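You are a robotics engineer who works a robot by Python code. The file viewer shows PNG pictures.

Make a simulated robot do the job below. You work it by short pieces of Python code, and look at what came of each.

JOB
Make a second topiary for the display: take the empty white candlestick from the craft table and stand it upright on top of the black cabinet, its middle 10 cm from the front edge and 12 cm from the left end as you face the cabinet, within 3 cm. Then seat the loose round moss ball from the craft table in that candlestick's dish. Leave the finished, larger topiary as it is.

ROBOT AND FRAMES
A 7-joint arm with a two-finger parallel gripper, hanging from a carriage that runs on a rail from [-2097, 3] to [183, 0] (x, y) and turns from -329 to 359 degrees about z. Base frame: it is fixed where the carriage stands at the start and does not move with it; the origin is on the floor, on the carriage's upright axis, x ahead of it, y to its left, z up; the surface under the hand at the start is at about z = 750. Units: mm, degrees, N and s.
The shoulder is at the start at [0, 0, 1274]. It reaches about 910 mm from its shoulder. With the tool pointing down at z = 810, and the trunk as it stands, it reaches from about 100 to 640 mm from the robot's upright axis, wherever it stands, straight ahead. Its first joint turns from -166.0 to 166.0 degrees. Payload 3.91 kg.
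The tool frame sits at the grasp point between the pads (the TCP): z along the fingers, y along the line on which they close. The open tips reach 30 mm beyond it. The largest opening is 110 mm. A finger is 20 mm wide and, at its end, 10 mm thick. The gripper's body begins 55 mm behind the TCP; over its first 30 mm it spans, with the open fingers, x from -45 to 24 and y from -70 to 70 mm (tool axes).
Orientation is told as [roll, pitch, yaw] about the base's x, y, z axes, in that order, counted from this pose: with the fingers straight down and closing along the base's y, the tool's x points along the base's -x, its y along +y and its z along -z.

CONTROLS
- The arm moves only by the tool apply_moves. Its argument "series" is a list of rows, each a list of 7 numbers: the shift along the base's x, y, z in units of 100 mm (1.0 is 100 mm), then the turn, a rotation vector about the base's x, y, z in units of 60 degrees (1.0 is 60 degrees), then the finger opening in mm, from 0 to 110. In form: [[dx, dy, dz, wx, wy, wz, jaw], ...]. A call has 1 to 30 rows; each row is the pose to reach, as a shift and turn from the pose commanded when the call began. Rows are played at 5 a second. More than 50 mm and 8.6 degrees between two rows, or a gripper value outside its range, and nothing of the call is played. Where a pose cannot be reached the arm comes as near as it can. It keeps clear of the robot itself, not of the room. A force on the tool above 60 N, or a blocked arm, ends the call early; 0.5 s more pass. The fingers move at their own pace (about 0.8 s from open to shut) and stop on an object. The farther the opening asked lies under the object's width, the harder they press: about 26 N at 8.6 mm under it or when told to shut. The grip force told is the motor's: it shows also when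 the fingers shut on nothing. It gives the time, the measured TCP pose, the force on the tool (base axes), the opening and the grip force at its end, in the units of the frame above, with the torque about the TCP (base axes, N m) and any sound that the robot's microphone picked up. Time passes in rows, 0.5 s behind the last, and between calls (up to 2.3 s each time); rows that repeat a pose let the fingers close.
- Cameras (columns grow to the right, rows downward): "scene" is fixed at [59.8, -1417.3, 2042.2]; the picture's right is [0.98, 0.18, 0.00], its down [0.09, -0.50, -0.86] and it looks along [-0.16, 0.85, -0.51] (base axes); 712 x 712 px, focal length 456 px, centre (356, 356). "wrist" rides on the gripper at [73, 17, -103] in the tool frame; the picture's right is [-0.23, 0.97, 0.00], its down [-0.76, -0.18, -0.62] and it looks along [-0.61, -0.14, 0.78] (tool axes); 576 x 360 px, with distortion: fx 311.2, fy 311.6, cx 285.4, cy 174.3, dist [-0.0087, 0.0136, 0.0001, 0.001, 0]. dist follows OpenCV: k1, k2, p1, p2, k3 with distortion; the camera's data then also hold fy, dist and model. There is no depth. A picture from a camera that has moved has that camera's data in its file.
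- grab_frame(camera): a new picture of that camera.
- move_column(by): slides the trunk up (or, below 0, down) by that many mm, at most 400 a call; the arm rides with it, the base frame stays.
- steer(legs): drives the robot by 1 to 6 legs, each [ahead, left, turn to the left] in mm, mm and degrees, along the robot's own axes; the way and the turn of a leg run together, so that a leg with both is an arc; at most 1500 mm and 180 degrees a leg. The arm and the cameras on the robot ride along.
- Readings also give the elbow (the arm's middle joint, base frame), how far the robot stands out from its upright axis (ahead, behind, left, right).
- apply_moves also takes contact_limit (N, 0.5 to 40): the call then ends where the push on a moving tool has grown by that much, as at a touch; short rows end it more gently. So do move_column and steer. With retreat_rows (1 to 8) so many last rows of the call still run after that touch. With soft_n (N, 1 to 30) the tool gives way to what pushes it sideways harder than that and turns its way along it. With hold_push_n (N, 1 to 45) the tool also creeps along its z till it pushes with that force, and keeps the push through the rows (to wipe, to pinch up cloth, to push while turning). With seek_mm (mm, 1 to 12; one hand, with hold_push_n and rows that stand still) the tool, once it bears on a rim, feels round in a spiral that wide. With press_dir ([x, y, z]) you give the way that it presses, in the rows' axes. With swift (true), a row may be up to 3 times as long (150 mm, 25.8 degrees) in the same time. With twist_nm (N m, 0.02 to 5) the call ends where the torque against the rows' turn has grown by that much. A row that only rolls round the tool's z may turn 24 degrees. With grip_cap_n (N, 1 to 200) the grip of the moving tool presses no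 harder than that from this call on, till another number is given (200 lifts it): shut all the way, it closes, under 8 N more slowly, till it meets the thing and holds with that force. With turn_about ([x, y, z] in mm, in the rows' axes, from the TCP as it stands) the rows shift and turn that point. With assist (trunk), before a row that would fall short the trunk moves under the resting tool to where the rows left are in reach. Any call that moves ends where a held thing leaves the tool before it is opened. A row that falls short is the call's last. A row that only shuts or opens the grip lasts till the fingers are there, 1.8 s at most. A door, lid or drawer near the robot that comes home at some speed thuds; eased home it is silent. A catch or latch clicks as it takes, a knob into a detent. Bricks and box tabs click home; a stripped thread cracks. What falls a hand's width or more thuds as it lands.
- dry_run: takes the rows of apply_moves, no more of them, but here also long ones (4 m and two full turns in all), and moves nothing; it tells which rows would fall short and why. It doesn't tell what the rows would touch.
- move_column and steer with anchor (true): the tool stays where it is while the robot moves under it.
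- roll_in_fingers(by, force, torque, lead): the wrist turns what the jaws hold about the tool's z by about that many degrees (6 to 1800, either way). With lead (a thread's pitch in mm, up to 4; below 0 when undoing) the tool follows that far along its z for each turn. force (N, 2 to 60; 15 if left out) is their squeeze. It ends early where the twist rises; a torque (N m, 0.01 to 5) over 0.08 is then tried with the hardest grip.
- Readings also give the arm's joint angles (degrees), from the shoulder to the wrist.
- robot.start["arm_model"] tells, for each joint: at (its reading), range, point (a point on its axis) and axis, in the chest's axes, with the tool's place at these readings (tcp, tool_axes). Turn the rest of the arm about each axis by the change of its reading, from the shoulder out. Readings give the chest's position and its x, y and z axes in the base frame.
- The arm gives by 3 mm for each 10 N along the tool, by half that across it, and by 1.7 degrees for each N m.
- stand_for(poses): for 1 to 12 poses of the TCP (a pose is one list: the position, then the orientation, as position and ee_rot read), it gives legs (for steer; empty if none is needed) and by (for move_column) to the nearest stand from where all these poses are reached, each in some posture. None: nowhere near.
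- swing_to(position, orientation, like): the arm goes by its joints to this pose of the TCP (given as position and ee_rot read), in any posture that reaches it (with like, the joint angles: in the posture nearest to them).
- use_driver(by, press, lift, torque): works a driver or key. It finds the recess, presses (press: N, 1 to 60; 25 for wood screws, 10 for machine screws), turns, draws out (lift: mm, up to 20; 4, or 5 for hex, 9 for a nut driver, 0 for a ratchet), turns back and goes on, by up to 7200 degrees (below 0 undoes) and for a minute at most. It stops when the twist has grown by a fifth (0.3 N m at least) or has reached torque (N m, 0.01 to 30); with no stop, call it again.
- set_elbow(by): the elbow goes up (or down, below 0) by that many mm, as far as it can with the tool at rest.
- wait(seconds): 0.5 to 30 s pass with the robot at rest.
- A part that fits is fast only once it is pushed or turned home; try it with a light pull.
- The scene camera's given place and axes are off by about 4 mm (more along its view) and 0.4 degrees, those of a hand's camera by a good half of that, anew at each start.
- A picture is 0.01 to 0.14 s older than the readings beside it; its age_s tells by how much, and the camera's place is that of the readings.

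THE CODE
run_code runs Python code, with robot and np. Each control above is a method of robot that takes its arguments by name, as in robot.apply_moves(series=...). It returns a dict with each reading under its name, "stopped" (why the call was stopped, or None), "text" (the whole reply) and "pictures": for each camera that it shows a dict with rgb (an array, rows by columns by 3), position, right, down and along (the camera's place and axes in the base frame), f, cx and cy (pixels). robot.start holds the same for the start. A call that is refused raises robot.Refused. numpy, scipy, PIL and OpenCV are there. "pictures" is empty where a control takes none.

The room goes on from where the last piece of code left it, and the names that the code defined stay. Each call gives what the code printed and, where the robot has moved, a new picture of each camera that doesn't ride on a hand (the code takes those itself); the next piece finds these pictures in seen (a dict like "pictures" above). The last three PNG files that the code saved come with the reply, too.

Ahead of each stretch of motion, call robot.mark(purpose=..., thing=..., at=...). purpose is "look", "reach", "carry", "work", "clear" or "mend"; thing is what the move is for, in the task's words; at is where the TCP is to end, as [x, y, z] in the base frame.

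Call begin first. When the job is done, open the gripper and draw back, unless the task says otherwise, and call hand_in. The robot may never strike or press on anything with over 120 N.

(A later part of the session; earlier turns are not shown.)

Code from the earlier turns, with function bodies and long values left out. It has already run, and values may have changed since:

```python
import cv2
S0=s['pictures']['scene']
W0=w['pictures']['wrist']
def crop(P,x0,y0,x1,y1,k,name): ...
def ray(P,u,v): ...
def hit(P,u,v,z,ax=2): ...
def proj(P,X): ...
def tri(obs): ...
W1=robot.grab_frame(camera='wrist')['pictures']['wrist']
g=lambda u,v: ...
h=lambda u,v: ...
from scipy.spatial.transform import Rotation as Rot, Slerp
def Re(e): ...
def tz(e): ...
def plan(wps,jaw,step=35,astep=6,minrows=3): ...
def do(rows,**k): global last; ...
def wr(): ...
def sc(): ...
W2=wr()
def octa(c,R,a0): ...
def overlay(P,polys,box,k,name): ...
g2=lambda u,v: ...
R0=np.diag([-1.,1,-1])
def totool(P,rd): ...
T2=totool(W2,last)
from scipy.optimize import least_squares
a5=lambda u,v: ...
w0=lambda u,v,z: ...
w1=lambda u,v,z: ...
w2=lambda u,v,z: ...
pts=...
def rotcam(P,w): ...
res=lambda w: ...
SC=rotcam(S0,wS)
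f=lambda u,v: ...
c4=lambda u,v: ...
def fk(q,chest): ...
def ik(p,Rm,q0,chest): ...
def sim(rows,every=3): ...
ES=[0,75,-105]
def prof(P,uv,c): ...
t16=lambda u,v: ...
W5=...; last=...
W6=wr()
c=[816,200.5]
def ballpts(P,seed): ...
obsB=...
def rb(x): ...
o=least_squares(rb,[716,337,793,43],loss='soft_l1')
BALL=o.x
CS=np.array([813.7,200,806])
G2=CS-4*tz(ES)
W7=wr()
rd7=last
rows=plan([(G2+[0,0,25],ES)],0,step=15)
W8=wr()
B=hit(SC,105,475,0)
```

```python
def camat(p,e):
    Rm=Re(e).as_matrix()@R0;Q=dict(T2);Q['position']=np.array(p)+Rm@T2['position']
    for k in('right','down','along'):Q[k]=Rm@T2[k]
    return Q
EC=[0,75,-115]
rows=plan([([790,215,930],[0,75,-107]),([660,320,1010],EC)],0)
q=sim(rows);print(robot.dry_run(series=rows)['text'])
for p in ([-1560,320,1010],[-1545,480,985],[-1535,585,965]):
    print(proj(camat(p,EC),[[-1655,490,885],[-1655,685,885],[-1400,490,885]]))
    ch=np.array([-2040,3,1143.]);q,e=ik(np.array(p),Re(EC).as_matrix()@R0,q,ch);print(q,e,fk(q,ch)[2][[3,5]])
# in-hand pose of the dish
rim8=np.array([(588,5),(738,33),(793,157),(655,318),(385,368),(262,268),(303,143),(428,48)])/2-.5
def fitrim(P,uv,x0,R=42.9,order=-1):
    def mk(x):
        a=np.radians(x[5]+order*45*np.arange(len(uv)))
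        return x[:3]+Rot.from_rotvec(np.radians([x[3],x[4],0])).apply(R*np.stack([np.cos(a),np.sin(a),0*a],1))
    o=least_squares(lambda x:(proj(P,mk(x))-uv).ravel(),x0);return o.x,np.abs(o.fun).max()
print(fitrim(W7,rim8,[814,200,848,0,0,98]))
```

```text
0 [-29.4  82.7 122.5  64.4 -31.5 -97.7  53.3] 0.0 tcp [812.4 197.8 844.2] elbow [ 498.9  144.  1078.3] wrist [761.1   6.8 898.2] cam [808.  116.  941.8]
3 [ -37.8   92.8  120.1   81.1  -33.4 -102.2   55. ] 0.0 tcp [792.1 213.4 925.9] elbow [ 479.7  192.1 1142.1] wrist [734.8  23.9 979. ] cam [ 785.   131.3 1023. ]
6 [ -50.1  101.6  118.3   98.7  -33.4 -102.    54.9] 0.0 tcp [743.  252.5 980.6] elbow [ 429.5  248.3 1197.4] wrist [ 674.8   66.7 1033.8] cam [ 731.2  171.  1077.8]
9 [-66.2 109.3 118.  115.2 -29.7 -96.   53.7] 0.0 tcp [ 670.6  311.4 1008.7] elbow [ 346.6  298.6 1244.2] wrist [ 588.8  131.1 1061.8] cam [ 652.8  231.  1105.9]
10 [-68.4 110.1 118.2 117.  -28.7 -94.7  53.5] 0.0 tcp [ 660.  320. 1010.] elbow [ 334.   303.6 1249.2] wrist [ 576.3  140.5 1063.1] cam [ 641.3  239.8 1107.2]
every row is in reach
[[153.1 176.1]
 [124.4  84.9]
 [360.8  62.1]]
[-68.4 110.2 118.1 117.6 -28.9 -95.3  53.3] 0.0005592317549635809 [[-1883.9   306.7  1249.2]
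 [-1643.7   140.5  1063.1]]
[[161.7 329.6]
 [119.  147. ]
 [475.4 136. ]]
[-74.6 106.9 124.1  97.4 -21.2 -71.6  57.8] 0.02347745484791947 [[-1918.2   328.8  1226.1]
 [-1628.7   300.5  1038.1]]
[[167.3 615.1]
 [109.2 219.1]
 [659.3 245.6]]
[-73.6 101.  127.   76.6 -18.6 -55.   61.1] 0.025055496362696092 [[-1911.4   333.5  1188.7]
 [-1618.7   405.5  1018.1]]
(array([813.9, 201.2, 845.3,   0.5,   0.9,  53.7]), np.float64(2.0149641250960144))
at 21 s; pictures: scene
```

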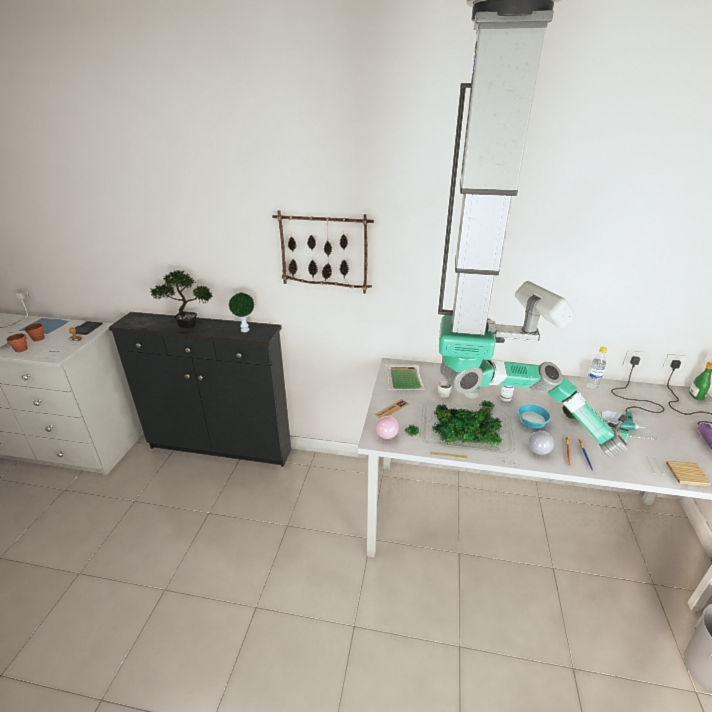

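```python
robot.mark(purpose='carry',thing='empty white candlestick',at=[-1535,590,940])
do(rows);W9=wr();rd9=last
if not last['stopped'] and last['stands out'][2]<440:
    last=robot.steer(legs=[[-1100,0,0],[-1100,0,0]]);print(last['text'])
W10=wr();S10=sc();rd10=last;crop(W10,0,0,576,360,2,'a.png');crop(S10,0,250,260,480,4,'b.png')
```

```text
time_s: 23.6
position: [660.2, 319.3, 1008.3]
ee_rot: [-0.3, 75.1, -115.4]
force: [0.5, 0.4, -1.2]
torque: [-0.05, 0.02, 0.0]
gripper_width: 25.5
grasp_force: 26.3
joint angles: [-68.3, 109.9, 118.5, 117.1, -28.4, -94.9, 53.3]
elbow: [333.7, 305.4, 1245.7]
joints allow a turn about the tool's z of: [30.0, -310.0]
trunk travel left (down, up): [-146.0, 434.0]
robot x, y, heading: [178.8, 2.8, -0.2]
stands out: [516.0, 94.0, 388.0, 94.0]
chest position: [178.4, -0.4, 1143.2]
chest axes: [[1.0, -0.0001, 0.0], [0.0001, 1.0, -0.0002], [0.0, 0.0002, 1.0]]
time_s: 34.6
position: [-1545.0, 318.9, 1009.0]
ee_rot: [-0.3, 75.1, -115.8]
force: [0.3, -0.4, -2.4]
torque: [0.0, 0.03, -0.01]
gripper_width: 25.5
grasp_force: 26.1
joint angles: [-68.3, 110.0, 118.4, 117.1, -28.5, -95.0, 53.4]
elbow: [-1871.4, 308.0, 1248.0]
trunk travel left (down, up): [-146.0, 434.0]
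robot x, y, heading: [-2028.5, 3.4, -0.5]
stands out: [516.0, 94.0, 388.0, 94.0]
chest position: [-2028.9, 3.6, 1143.9]
chest axes: [[1.0, -0.0067, 0.0], [0.0067, 1.0, -0.0001], [0.0, 0.0001, 1.0]]
at 35 s; pictures: scene, a.png, b.png
```

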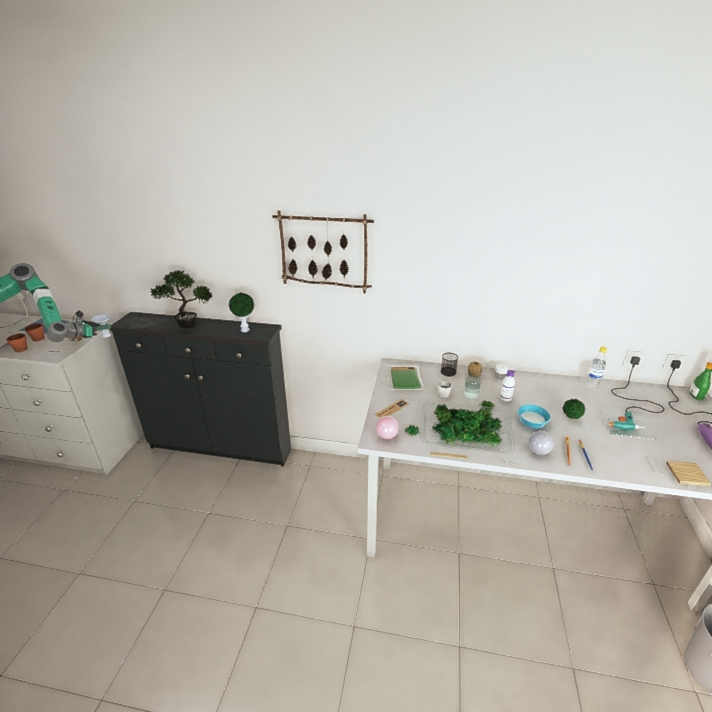

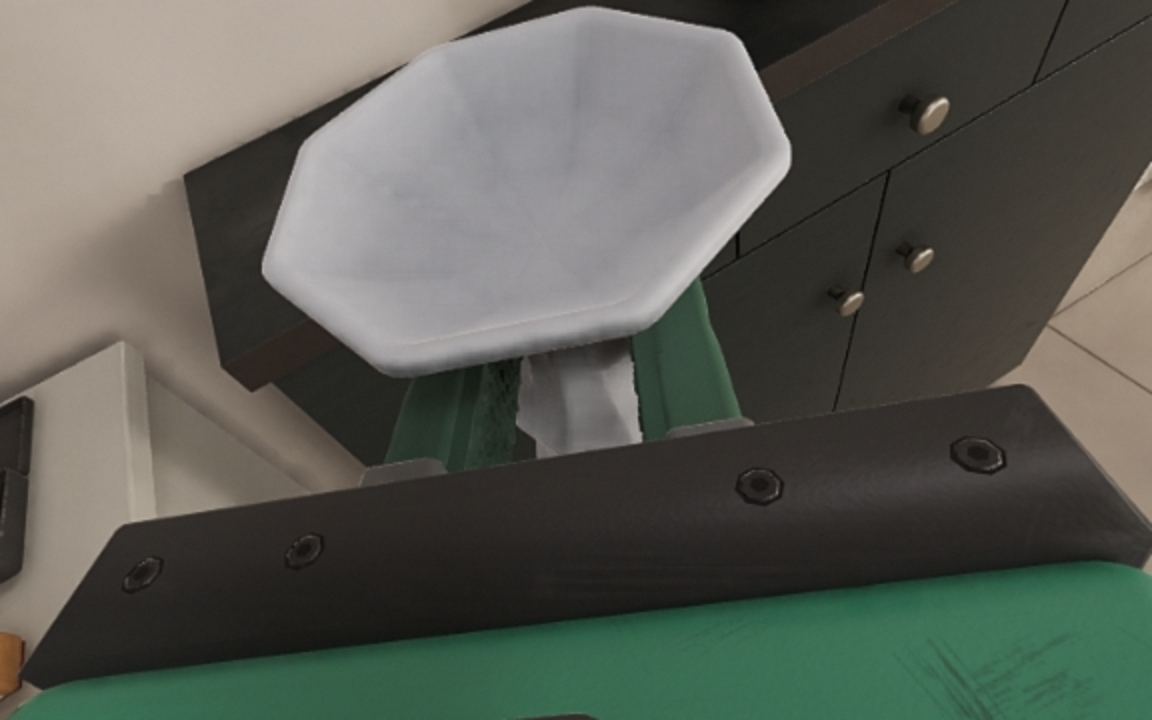

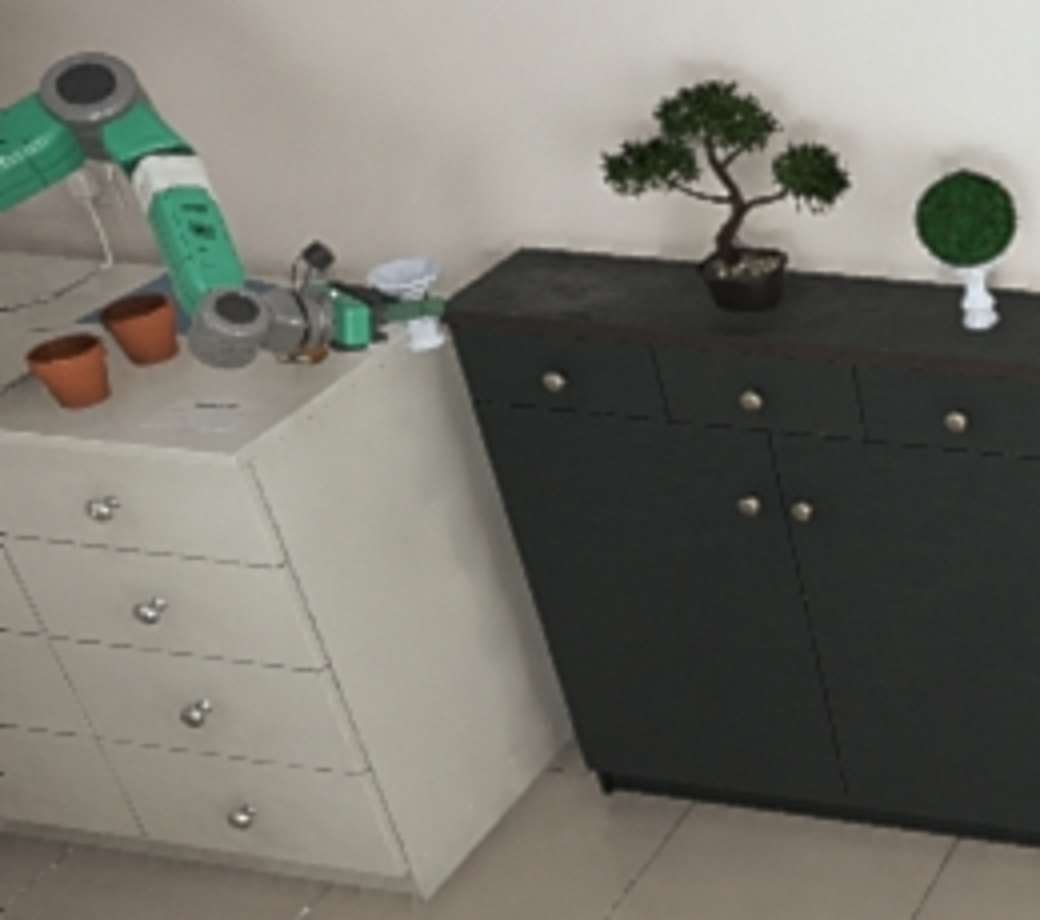

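```python
def T(rd):return Re(rd['ee_rot']).as_matrix()@R0,np.array(rd['position'])
R7,p7=T(rd7);dish_t=R7.T@(np.array([813.9,200.8,847])-p7);foot_t=R7.T@(np.array([813.5,200.5,751])-p7);print(dish_t,foot_t)
R10,p10=T(rd10)
s4=lambda u,v:(u/4-.5,250+v/4-.5)
pts2=pts+[(p10+R10@dish_t,s4(403,272))]*2+[(p10+R10@foot_t,s4(427,343))]
def cam2(x):
    Q=rotcam(S0,x[:3]);Q['position']=S0['position']+x[3:];return Q
res=lambda x:np.r_[np.concatenate([proj(cam2(x),X)[0]-uv for X,uv in pts2])/.5,x[:3]/np.radians(.4),x[3:]/5]
o=least_squares(res,np.zeros(6));xS=o.x;SC=cam2(xS);print(np.degrees(xS[:3]).round(2).tolist(),xS[3:],o.fun)
print('FL',tri([(SC,*s4(440,308)),(W10,222/2-.5,367/2-.5)]))
print('BL',tri([(SC,*s4(522,248)),(W10,183/2-.5,176/2-.5)]))
print('knobs',tri([(SC,*s4(750,400)),(W10,931/2-.5,115/2-.5)]),tri([(SC,*s4(748,505)),(W10,851/2-.5,303/2-.5)]))
for z in (880,890,900):print(z,[hit(W10,u/2-.5,v/2-.5,z) for u,v in [(222,367),(183,176),(765,70),(890,0),(530,1)]])
```

```text
[41.  -0.4 -6.4] [-52.   -0.4  17.5]
[-0.46, 0.03, 0.11] [ 3.  -9.5  4.6] [-0.2  1.1  2.1  1.9 -0.5  1.4  0.6  0.8 -1.6 -2.3  0.2 -1.   0.2 -1.1
  0.1  0.1  0.1  0.1 -1.  -0.9 -1.2  0.1  0.3  0.6 -1.9  0.9]
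FL (array([-1679.2,   512.6,   889.5]), [1.4522237590654261, 1.4522237590654221])
BL (array([-1674.4,   697.2,   896.9]), [1.5100815534431649, 1.5100815534435756])
knobs (array([-1217.8,   481.2,   810.9]), [0.48422187834467617, 0.48422187834466646]) (array([-1256.8,   481.4,   638. ]), [0.36731158489664956, 0.36731158489645543])
880 [array([-1684.3,   522.4,   880. ]), array([-1684.5,   738. ,   880. ]), array([-1326.7,   520.7,   880. ]), array([-1229.3,   521.6,   880. ]), array([-1383.7,   738.5,   880. ])]
890 [array([-1678.9,   509.9,   890. ]), array([-1679.1,   716. ,   890. ]), array([-1337. ,   508.3,   890. ]), array([-1244. ,   509.2,   890. ]), array([-1391.5,   716.5,   890. ])]
900 [array([-1673.5,   497.4,   900. ]), array([-1673.7,   694. ,   900. ]), array([-1347.4,   495.9,   900. ]), array([-1258.6,   496.7,   900. ]), array([-1399.4,   694.5,   900. ])]
at 35 s; pictures: none, as the robot has not moved
```

```python
EC=[0,75.2,-115]
TG=np.array([-1558,608,892.]);P_place=TG-Re(EC).as_matrix()@R0@foot_t;print(P_place)
rows=plan([([-1554,510,995],EC),(P_place+[0,0,20],EC)],0)
d=robot.dry_run(series=rows)['text'];print(d)
robot.mark(purpose='carry',thing='empty white candlestick',at=P_place.tolist())
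if 'every row' in d: do(rows)
W11=wr();S11=sc();rd11=last;crop(W11,0,0,576,360,2,'a.png');crop(S11,60,250,230,370,6,'b.png')
```

```text
[-1559.2   604.5   946.7]
every row is in reach
time_s: 37.9
position: [-1558.6, 604.9, 967.4]
ee_rot: [-0.6, 75.1, -116.0]
force: [0.1, 0.0, -2.2]
torque: [-0.02, -0.02, -0.01]
gripper_width: 25.5
grasp_force: 26.5
joint angles: [-80.3, 100.3, 124.2, 79.8, -14.8, -53.7, 62.6]
elbow: [-1935.9, 346.2, 1187.2]
joints allow a turn about the tool's z of: [130.0, -360.0]
trunk travel left (down, up): [-146.0, 434.0]
robot x, y, heading: [-2028.7, 3.4, -0.5]
stands out: [501.0, 94.0, 642.0, 94.0]
chest position: [-2029.2, 3.5, 1143.7]
chest axes: [[1.0, -0.0067, 0.0], [0.0067, 1.0, -0.0001], [0.0, 0.0001, 1.0]]
at 38 s; pictures: scene, a.png, b.png
```

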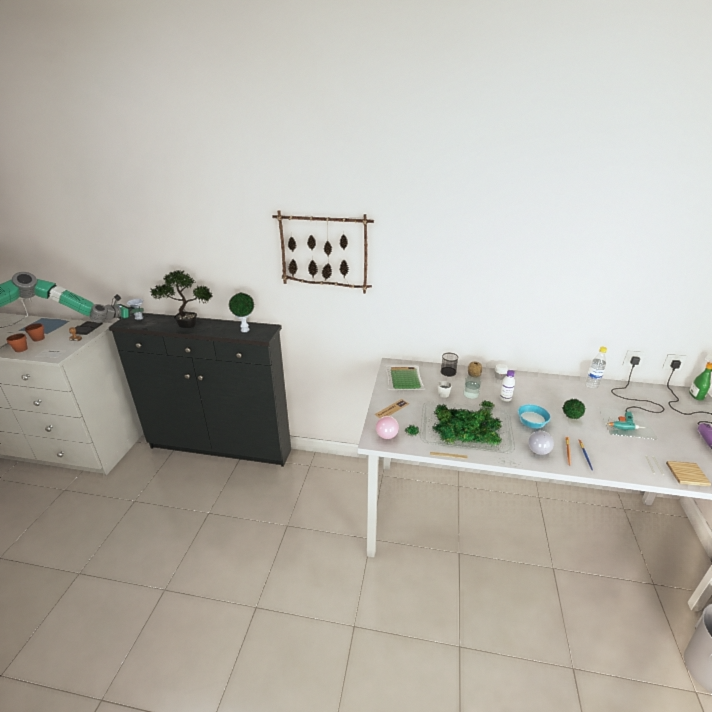

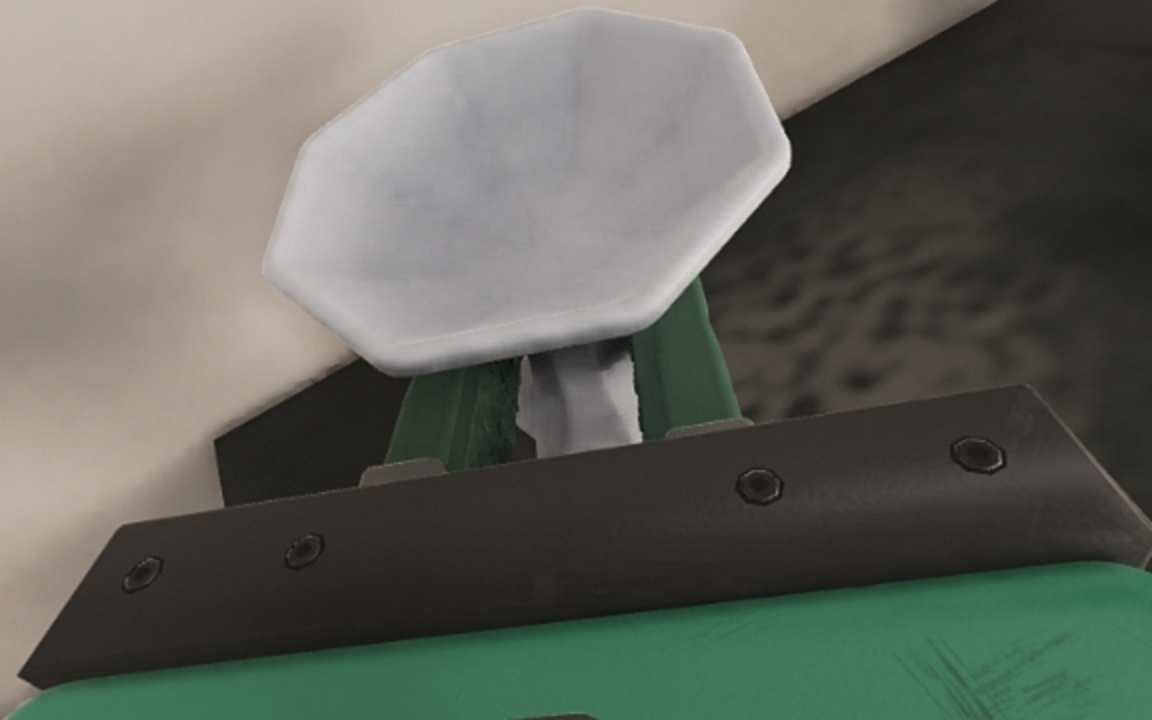

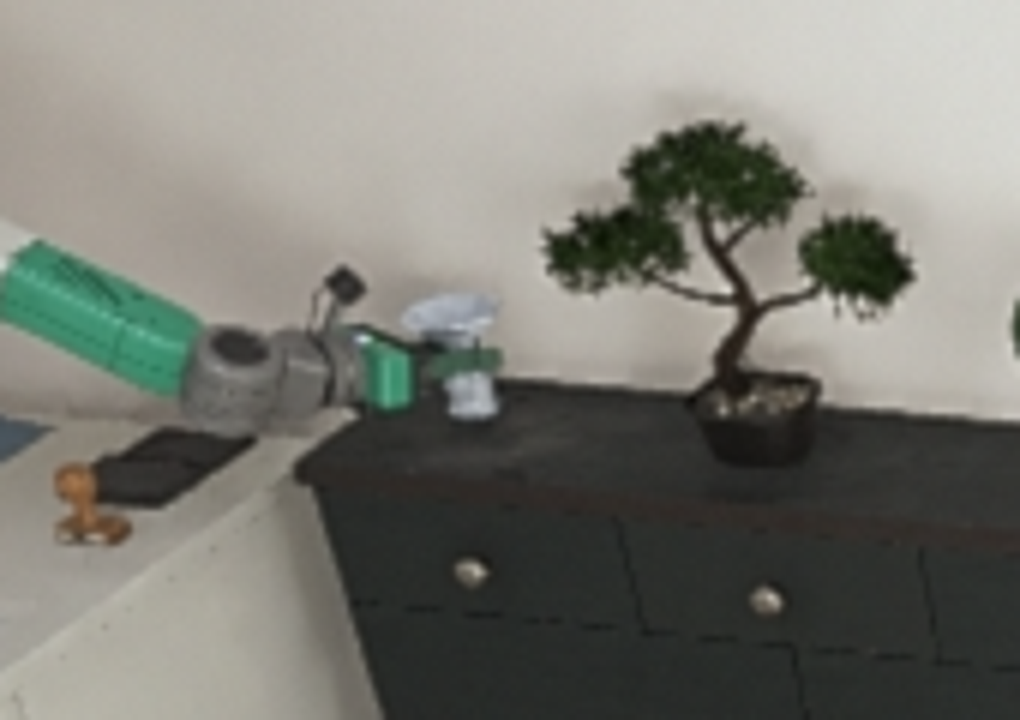

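```python
X,e=tri([(W10,183/2-.5,176/2-.5),(W11,214/2-.5,440/2-.5)]);print(X,e,hit(W10,222/2-.5,367/2-.5,X[2]))
FL=hit(W10,222/2-.5,367/2-.5,X[2])
if abs(X[2]-892)<8:
    robot.mark(purpose='carry',thing='empty white candlestick',at=P_place.tolist())
    rows=plan([([P_place[0],P_place[1],X[2]+54.7-6],EC)],0,step=5)
    do(rows,contact_limit=3.5)
    W12=wr();crop(W12,0,0,576,360,2,'a.png');rd12=last
```

```text
[-1675.8   702.1   896.4] [0.14606115342932957, 0.14606115342941947] [-1675.4   501.9   896.4]
time_s: 39.6
position: [-1558.3, 602.5, 954.2]
ee_rot: [0.9, 75.4, -113.9]
force: [-1.4, 0.3, -0.3]
torque: [0.05, 0.0, 0.02]
gripper_width: 24.7
grasp_force: 25.5
joint angles: [-79.9, 98.5, 124.3, 79.1, -13.2, -54.7, 61.5]
elbow: [-1936.1, 345.8, 1172.7]
joints allow a turn about the tool's z of: [130.0, -360.0]
trunk travel left (down, up): [-146.0, 434.0]
robot x, y, heading: [-2028.7, 3.4, -0.5]
stands out: [500.0, 94.0, 641.0, 94.0]
chest position: [-2029.2, 3.6, 1143.6]
chest axes: [[1.0, -0.0067, 0.0], [0.0067, 1.0, 0.0], [0.0, 0.0, 1.0]]
stopped in row 6: the force on the tool changed by as much as was asked; the commanded pose now lies on the row's line, as far along as the tool got
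at 40 s; pictures: scene, a.png
```

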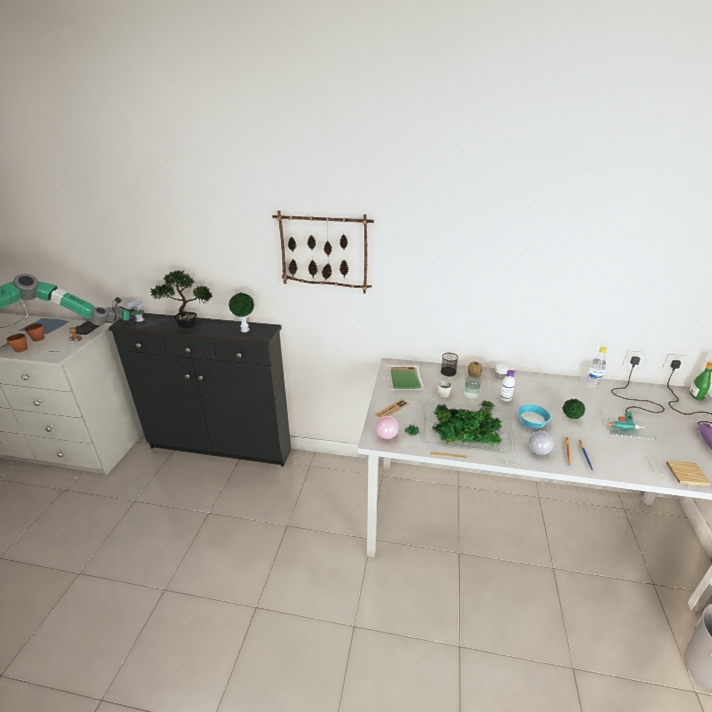

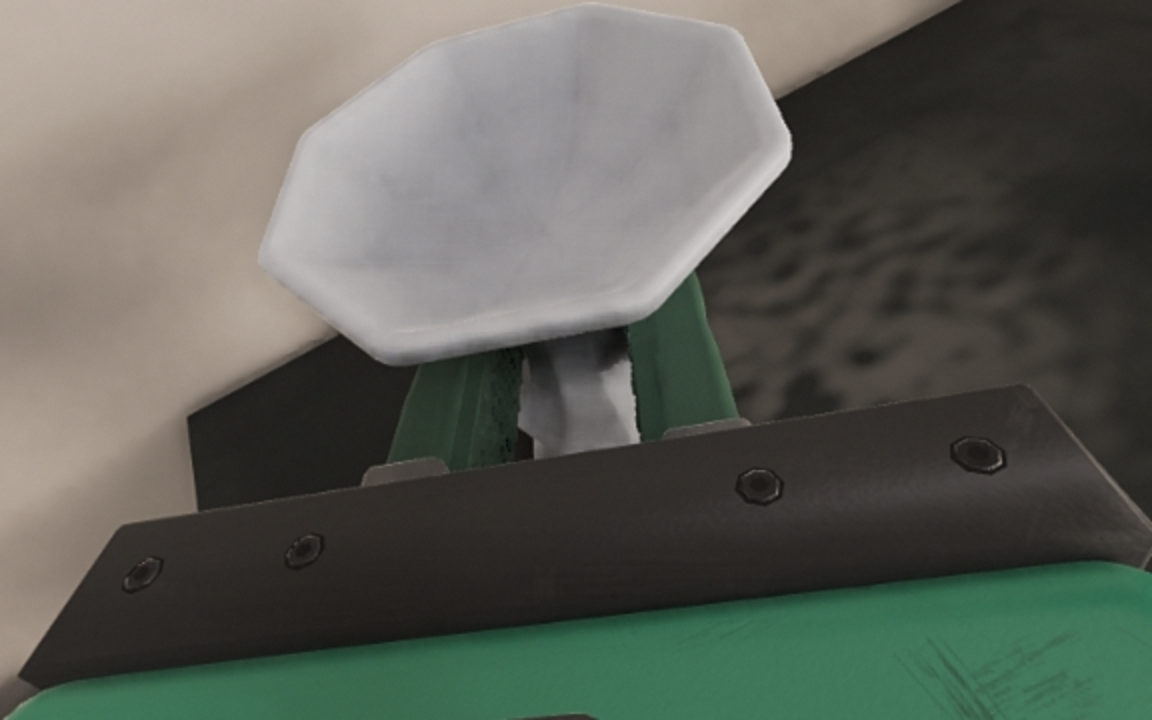

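```python
robot.mark(purpose='clear',thing='empty white candlestick',at=[-1570,260,960])
do([[0,0,0,0,0,0,75]])
W13=wr();rd13=last;crop(W13,0,0,576,360,2,'a.png')
EB=[0,60,-115]
p=np.array(last['position'])
rows=plan([(p-45*tz(EC),EC),(p-95*tz(EC),EC),([-1575,260,960],EB)],(75,110))
q=sim(rows);print(robot.dry_run(series=rows)['text'])
for p_ in (BALL[:3]-100*tz(EB),BALL[:3]):
    ch=np.array([178,0,1143.]);q,e=ik(p_,Re(EB).as_matrix()@R0,q,ch);print(q,e,fk(q,ch)[2][[3,5]])
```

```text
time_s: 40.3
position: [-1558.4, 605.3, 954.0]
ee_rot: [0.8, 75.4, -114.0]
force: [-0.1, -0.1, -0.3]
mean force: [-0.11, 0.02, -0.16]
torque: [0.02, -0.01, -0.03]
gripper_width: 74.8
grasp_force: 0.0
joint angles: [-79.9, 98.5, 124.4, 78.9, -13.1, -54.6, 61.5]
elbow: [-1936.1, 345.8, 1172.7]
joints allow a turn about the tool's z of: [130.0, -360.0]
trunk travel left (down, up): [-146.0, 434.0]
robot x, y, heading: [-2028.7, 3.4, -0.5]
stands out: [523.0, 94.0, 652.0, 94.0]
chest position: [-2029.1, 3.7, 1143.7]
chest axes: [[1.0, -0.0067, 0.0], [0.0067, 1.0, 0.0], [0.0, 0.0, 1.0]]
0 [-80.4  99.3 124.2  81.7 -13.2 -56.1  61.3] 0.0 tcp [-1562.8   595.8   956.8] elbow [-1939.2   347.8  1180.5] wrist [-1646.3   415.9  1008.8] cam [-1581.7   515.1  1053.5]
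3 [-85.8 105.2 122.3 102.4 -14.  -68.7  58.8] 0.0 tcp [-1597.2   519.5   978.3] elbow [-1972.2   348.8  1217.9] wrist [-1680.9   339.9  1030.7] cam [-1616.    438.9  1075.2]
6 [-83.  106.3 119.8 114.7 -18.9 -81.6  57.6] 0.0 tcp [-1596.    427.3   977.3] elbow [-1954.4   343.7  1225.5] wrist [-1678.7   249.9  1038. ] cam [-1613.    350.6  1077.5]
9 [-76.5 105.  115.2 122.1 -29.  -92.4  56.7] 0.0 tcp [-1587.7   329.4   970.5] elbow [-1915.1   333.9  1220.3] wrist [-1667.    159.4  1053.1] cam [-1599.8   263.4  1078.8]
12 [-69.8 102.1 111.3 123.2 -37.2 -98.3  55.6] 0.0 tcp [-1575.   260.   960.] elbow [-1875.    320.5  1205.1] wrist [-1650.     99.1  1062.6] cam [-1581.9   205.1  1074.7]
every row is in reach
[-60.7  90.4 121.1 106.8 -27.9 -92.9  52.9] 0.017187482173075037 [[ 380.   294.6 1126.1]
 [ 603.9   97.6  949.9]]
[-60.2  86.1 124.6  89.1 -24.3 -78.2  56.7] 0.018086316421383867 [[ 380.4  291.2 1097.5]
 [ 640.5  176.1  899.9]]
at 40 s; pictures: scene, a.png
```

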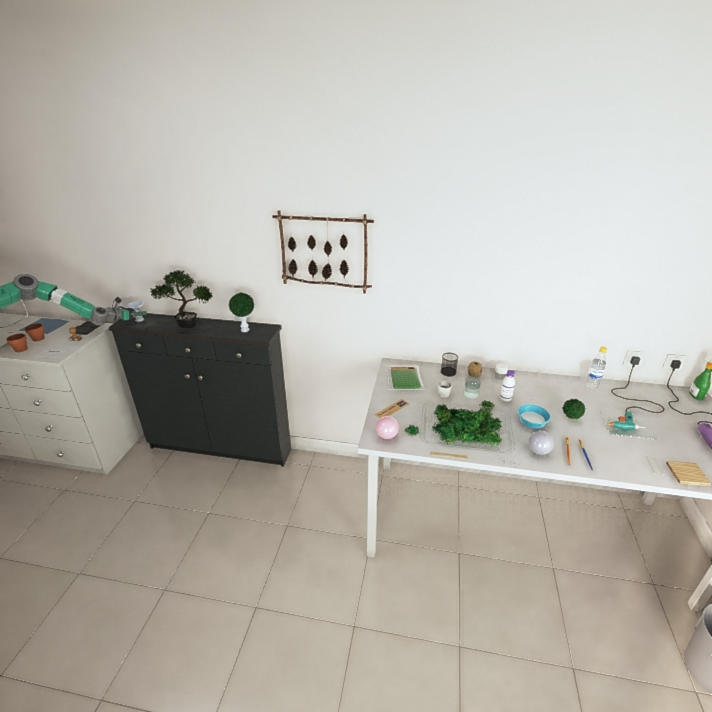

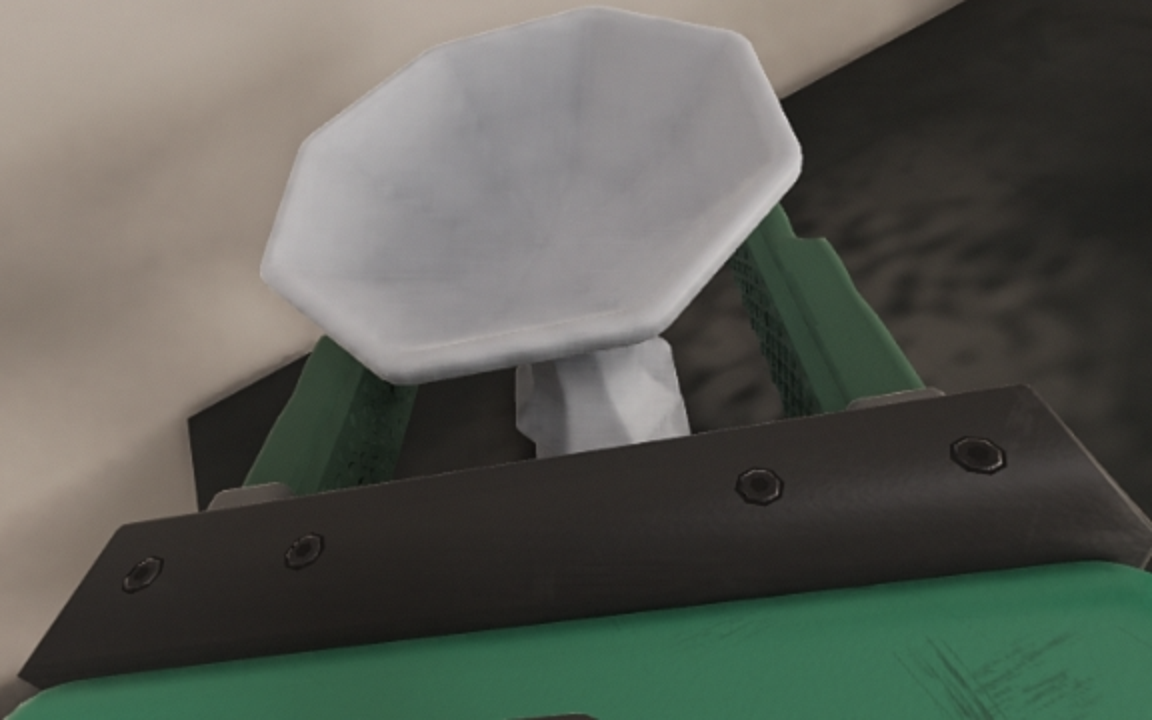

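```python
rim13=np.array([(594,5),(746,33),(804,158),(671,322),(388,374),(260,272),(302,144),(431,48)])/2-.5
print(fitrim(W13,rim13,[-1557,607,996,0,0,45]))
robot.mark(purpose='clear',thing='empty white candlestick',at=[-1575,260,960])
do(rows);W14=wr();S14=sc();rd14=last;crop(W14,0,0,576,360,2,'b.png');crop(S14,60,250,230,370,6,'c.png')
if not last['stopped'] and last['stands out'][2]<440:
    robot.mark(purpose='reach',thing='loose round moss ball',at=BALL[:3].tolist())
    last=robot.steer(legs=[[1100,0,0],[1100,0,0]]);print(last['text'])
W15=wr();rd15=last;crop(W15,0,0,576,360,2,'a.png')
```

```text
(array([-1555.8,   607.3,   996.6,     0.4,     1. ,    44.1]), np.float64(3.212045782786504))
time_s: 43.5
position: [-1576.0, 257.7, 959.7]
ee_rot: [-0.3, 60.0, -115.5]
force: [0.3, -0.6, 0.5]
torque: [0.0, -0.03, -0.03]
gripper_width: 110.1
grasp_force: 0.0
joint angles: [-70.3, 102.0, 111.1, 123.5, -37.2, -98.6, 55.8]
elbow: [-1875.4, 318.2, 1203.3]
joints allow a turn about the tool's z of: [60.0, -310.0]
trunk travel left (down, up): [-146.0, 434.0]
robot x, y, heading: [-2028.8, 3.4, -0.5]
stands out: [523.0, 94.0, 400.0, 94.0]
chest position: [-2029.2, 3.6, 1143.4]
chest axes: [[1.0, -0.0067, 0.0], [0.0067, 1.0, 0.0], [0.0, 0.0, 1.0]]
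time_s: 54.4
position: [635.8, 245.2, 960.4]
ee_rot: [-0.3, 59.9, -116.6]
force: [0.6, -0.7, -0.3]
torque: [-0.02, 0.0, 0.02]
gripper_width: 110.1
grasp_force: 0.0
joint angles: [-70.3, 102.0, 111.1, 123.4, -37.2, -98.5, 55.9]
elbow: [335.9, 313.8, 1206.1]
trunk travel left (down, up): [-146.0, 434.0]
robot x, y, heading: [177.4, 2.5, -1.4]
stands out: [523.0, 94.0, 400.0, 94.0]
chest position: [177.2, -0.8, 1143.0]
chest axes: [[0.9996, -0.0275, -0.0003], [0.0275, 0.9996, 0.0], [0.0003, 0.0, 1.0]]
at 54 s; pictures: scene, b.png, c.png, a.png
```

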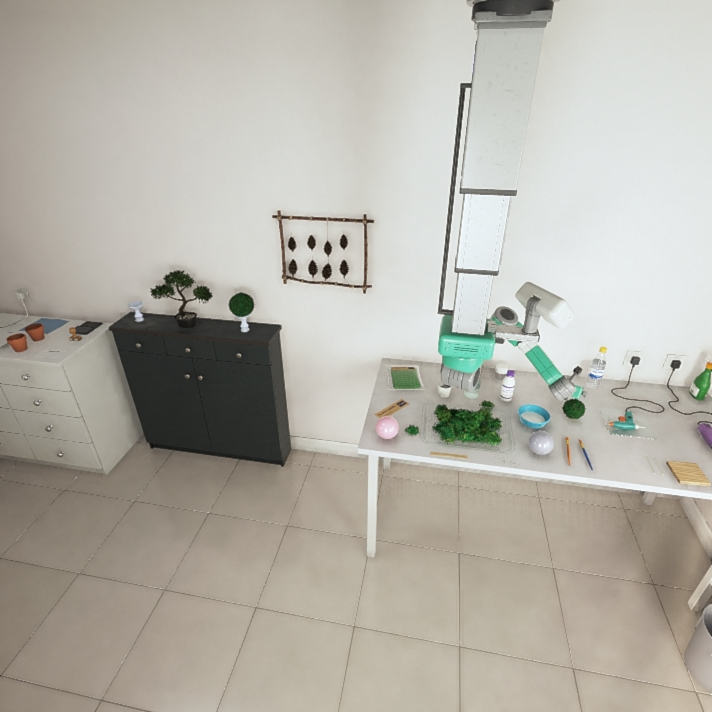

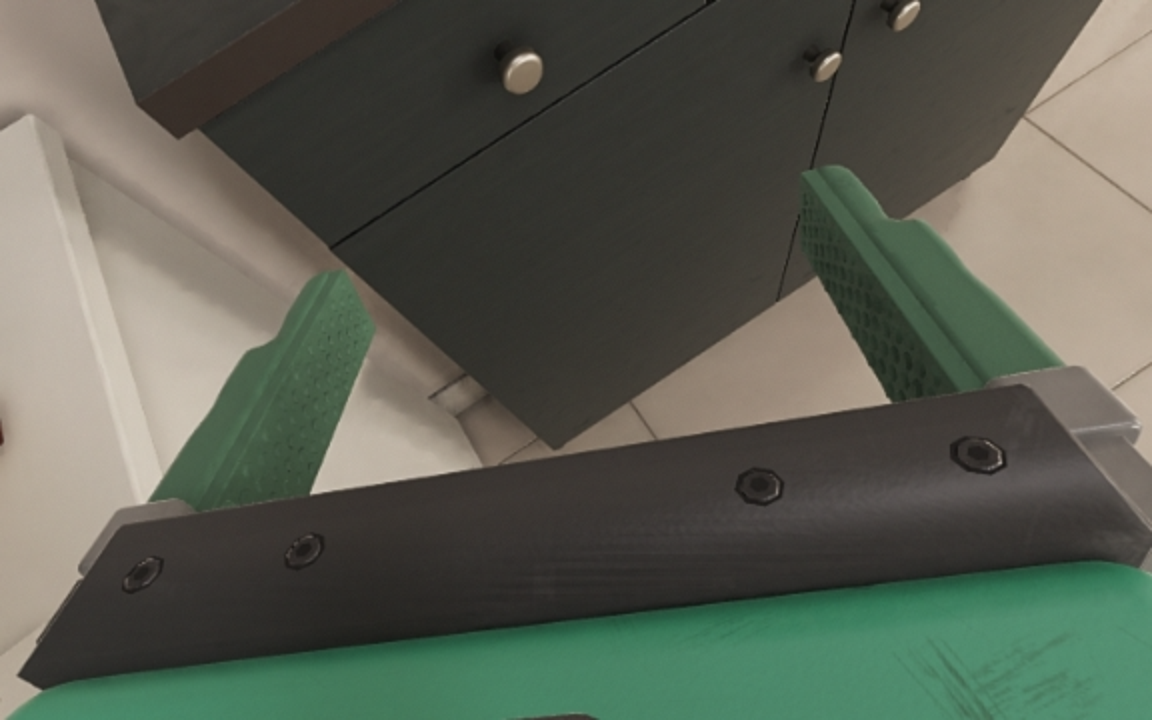

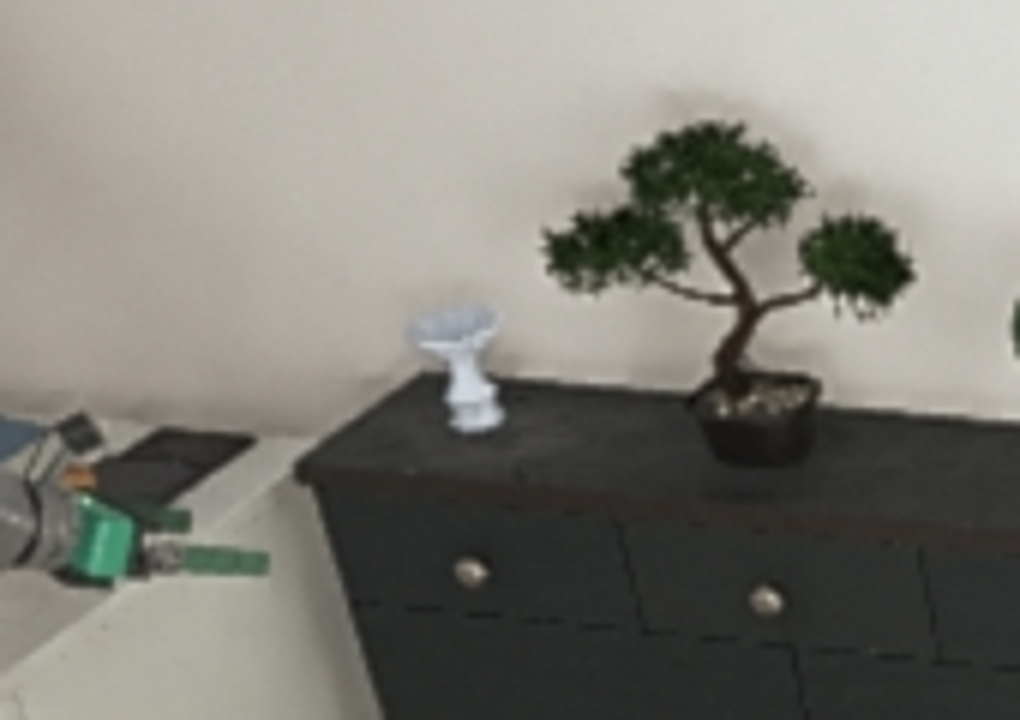

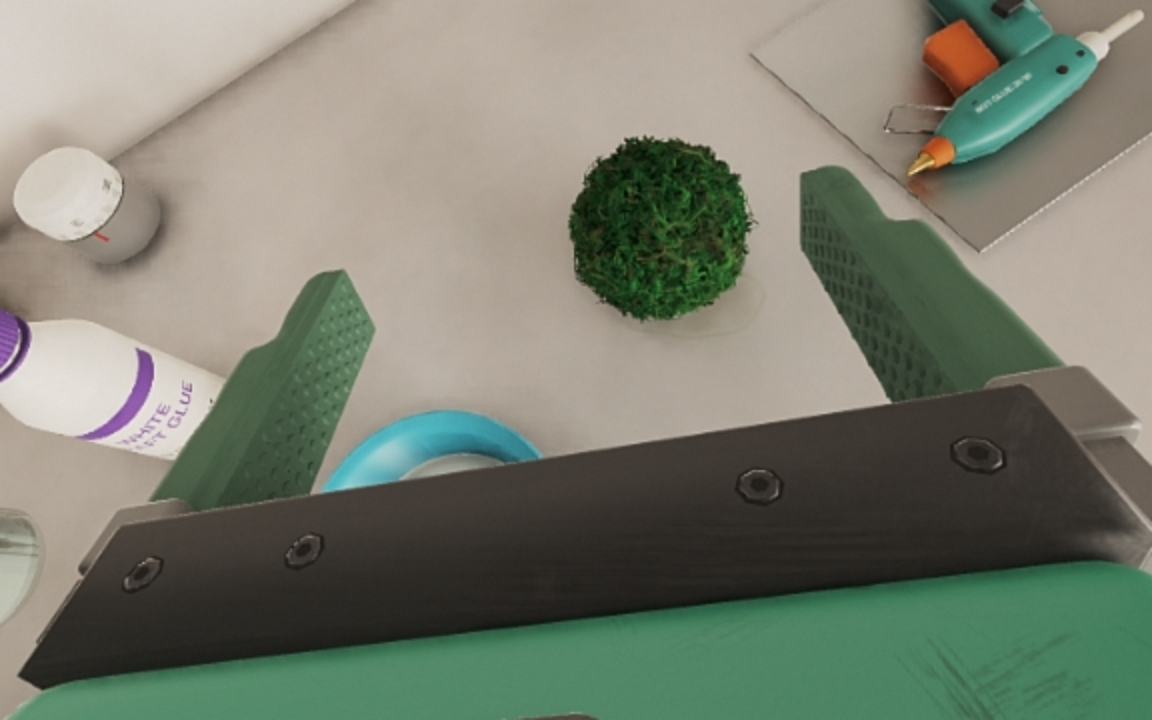

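```python
print('FL',hit(W14,137/2-.5,103/2-.5,900),tri([(W14,137/2-.5,103/2-.5),(W10,222/2-.5,367/2-.5)]))
obsB=[(P,np.array([ray(P,*map(float,p)) for p in ballpts(P,s_)])) for P,s_ in [(W15,(330,114)),(W6,(135,50))]]
o=least_squares(rb,[716,337,793,43],loss='soft_l1');print(o.x,np.std(o.fun));B2=o.x
obsB=obsB[:1];o=least_squares(lambda x:np.r_[rb(x),10*(x[2]-795)],[716,337,793,43],loss='soft_l1');print(o.x)
print('bowl rim',[hit(W0,u/2,v/2,805) for u,v in [(630,45),(740,156),(885,30)]],hit(W15,222,205,805))
GB=np.array([B2[0],B2[1],795.])
rows=plan([(GB-85*tz(EB)+[0,0,15],EB),(GB-40*tz(EB),EB),(GB,EB)],110,step=28)
sim(rows,2);print(robot.dry_run(series=rows)['text'])
```

```text
FL [-1674.4   497.3   900. ] (array([-1674.7,   499.4,   898.6]), [0.37928545754651527, 0.3792854575458692])
[712.6 341.2 793.8  44.6] 1.0986872194657964
[712.5 340.7 795.   44.5]
bowl rim [array([526.9, 200.5, 805. ]), array([600. , 252.6, 805. ]), array([549.8, 329.2, 805. ])] [573.8 320.8 805. ]
0 [-68.  100.9 111.9 122.2 -36.3 -98.4  55.7] 0.0 tcp [639.6 245.4 951.3] elbow [ 341.4  312.3 1196.8] wrist [ 561.6   86.2 1054.1] cam [ 631.9  190.7 1066. ]
2 [-64.8  96.6 116.2 115.9 -32.5 -96.3  54.6] 0.0 tcp [657.6 252.4 908.5] elbow [ 358.6  306.3 1167.6] wrist [ 581.4   92.2 1011.1] cam [ 650.4  197.6 1023.2]
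4 [-62.5  92.2 120.1 107.8 -28.7 -92.   54.2] 0.0 tcp [677.  269.5 862.9] elbow [ 370.6  300.  1138.2] wrist [602.  108.7 965.5] cam [670.1 214.6 977.6]
6 [-61.5  88.7 123.1  99.1 -25.6 -85.6  54.8] 0.0 tcp [693.7 299.6 823.4] elbow [ 374.4  296.1 1114.5] wrist [618.7 138.7 926. ] cam [686.8 244.7 938.1]
8 [-60.9  86.4 124.6  90.7 -24.1 -79.1  56.3] 0.0 tcp [709.2 333.7 798.9] elbow [ 376.3  292.9 1099.1] wrist [634.2 172.9 901.5] cam [702.3 278.8 913.6]
9 [-60.7  85.9 124.8  88.9 -23.9 -77.7  56.7] 0.0 tcp [712.6 341.2 795. ] elbow [ 377.   292.1 1096.4] wrist [637.6 180.3 897.6] cam [705.8 286.2 909.7]
every row is in reach
at 54 s; pictures: scene
```

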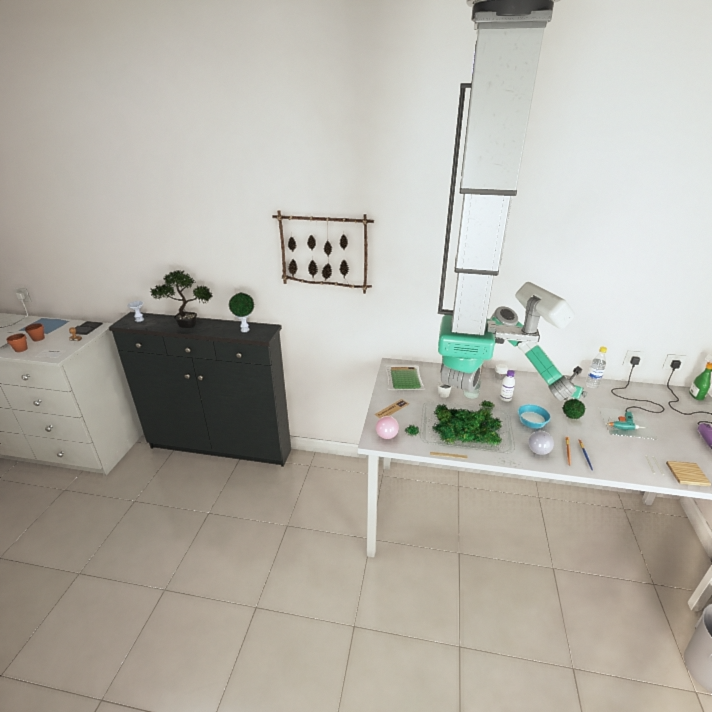

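```python
EB=[0,50,-103]
rows=plan([(GB-90*tz(EB)+[0,0,8],EB),(GB-45*tz(EB),EB),(GB,EB)],110,step=28)
sim(rows,2);d=robot.dry_run(series=rows)['text'];print(d)
if 'every row' in d:
    robot.mark(purpose='reach',thing='loose round moss ball',at=GB.tolist())
    do(rows+[rows[-1][:6]+[0]])
    W16=wr();rd16=last;crop(W16,0,0,576,360,2,'a.png');crop(sc(),500,330,712,500,5,'b.png')
```

```text
0 [-67.6 100.6 110.8 120.9 -38.3 -98.7  56. ] 0.0 tcp [642.5 245.4 952.4] elbow [ 344.   311.2 1195.4] wrist [ 569.4   86.3 1059.1] cam [ 637.1  192.9 1068.3]
2 [-62.9  95.1 110.6 109.2 -42.3 -97.9  56. ] 0.0 tcp [671.3 252.4 913.9] elbow [ 370.6  299.4 1161.2] wrist [ 621.1   95.6 1036.1] cam [ 675.2  210.  1034. ]
4 [-59.7  90.2 111.8  98.3 -43.1 -94.4  57. ] 0.0 tcp [694.  269.4 870.5] elbow [ 386.6  288.8 1130.4] wrist [ 658.1  116.2 1001.9] cam [703.1 234.1 992.5]
6 [-59.4  86.9 114.8  91.  -40.1 -88.3  58.6] 0.0 tcp [703.5 301.  830.2] elbow [ 386.6  286.9 1108.1] wrist [668.2 148.  962. ] cam [712.9 266.  952.3]
8 [-59.3  84.4 116.8  83.8 -38.1 -82.4  60.7] 0.0 tcp [711.  334.2 800.5] elbow [ 385.9  284.9 1091.2] wrist [675.7 181.2 932.3] cam [720.4 299.2 922.6]
9 [-59.2  83.8 117.1  82.2 -37.8 -81.2  61.2] 0.0 tcp [712.6 341.2 795. ] elbow [ 386.1  284.1 1087.9] wrist [677.3 188.2 926.8] cam [722.  306.2 917.1]
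every row is in reach
time_s: 58.9
position: [711.0, 342.7, 794.0]
ee_rot: [-0.1, 49.9, -103.2]
force: [0.3, 0.0, -0.6]
torque: [-0.01, 0.01, 0.01]
gripper_width: 51.1
grasp_force: 20.0
joint angles: [-61.1, 83.8, 117.0, 82.6, -37.6, -81.2, 61.3]
elbow: [385.3, 287.1, 1085.3]
joints allow a turn about the tool's z of: [120.0, -290.0]
trunk travel left (down, up): [-146.0, 434.0]
robot x, y, heading: [177.6, 2.5, -1.4]
stands out: [574.0, 96.0, 392.0, 96.0]
chest position: [177.6, -0.8, 1142.5]
chest axes: [[0.9996, -0.0276, -0.0001], [0.0276, 0.9996, 0.0], [0.0001, 0.0, 1.0]]
at 59 s; pictures: scene, a.png, b.png
```

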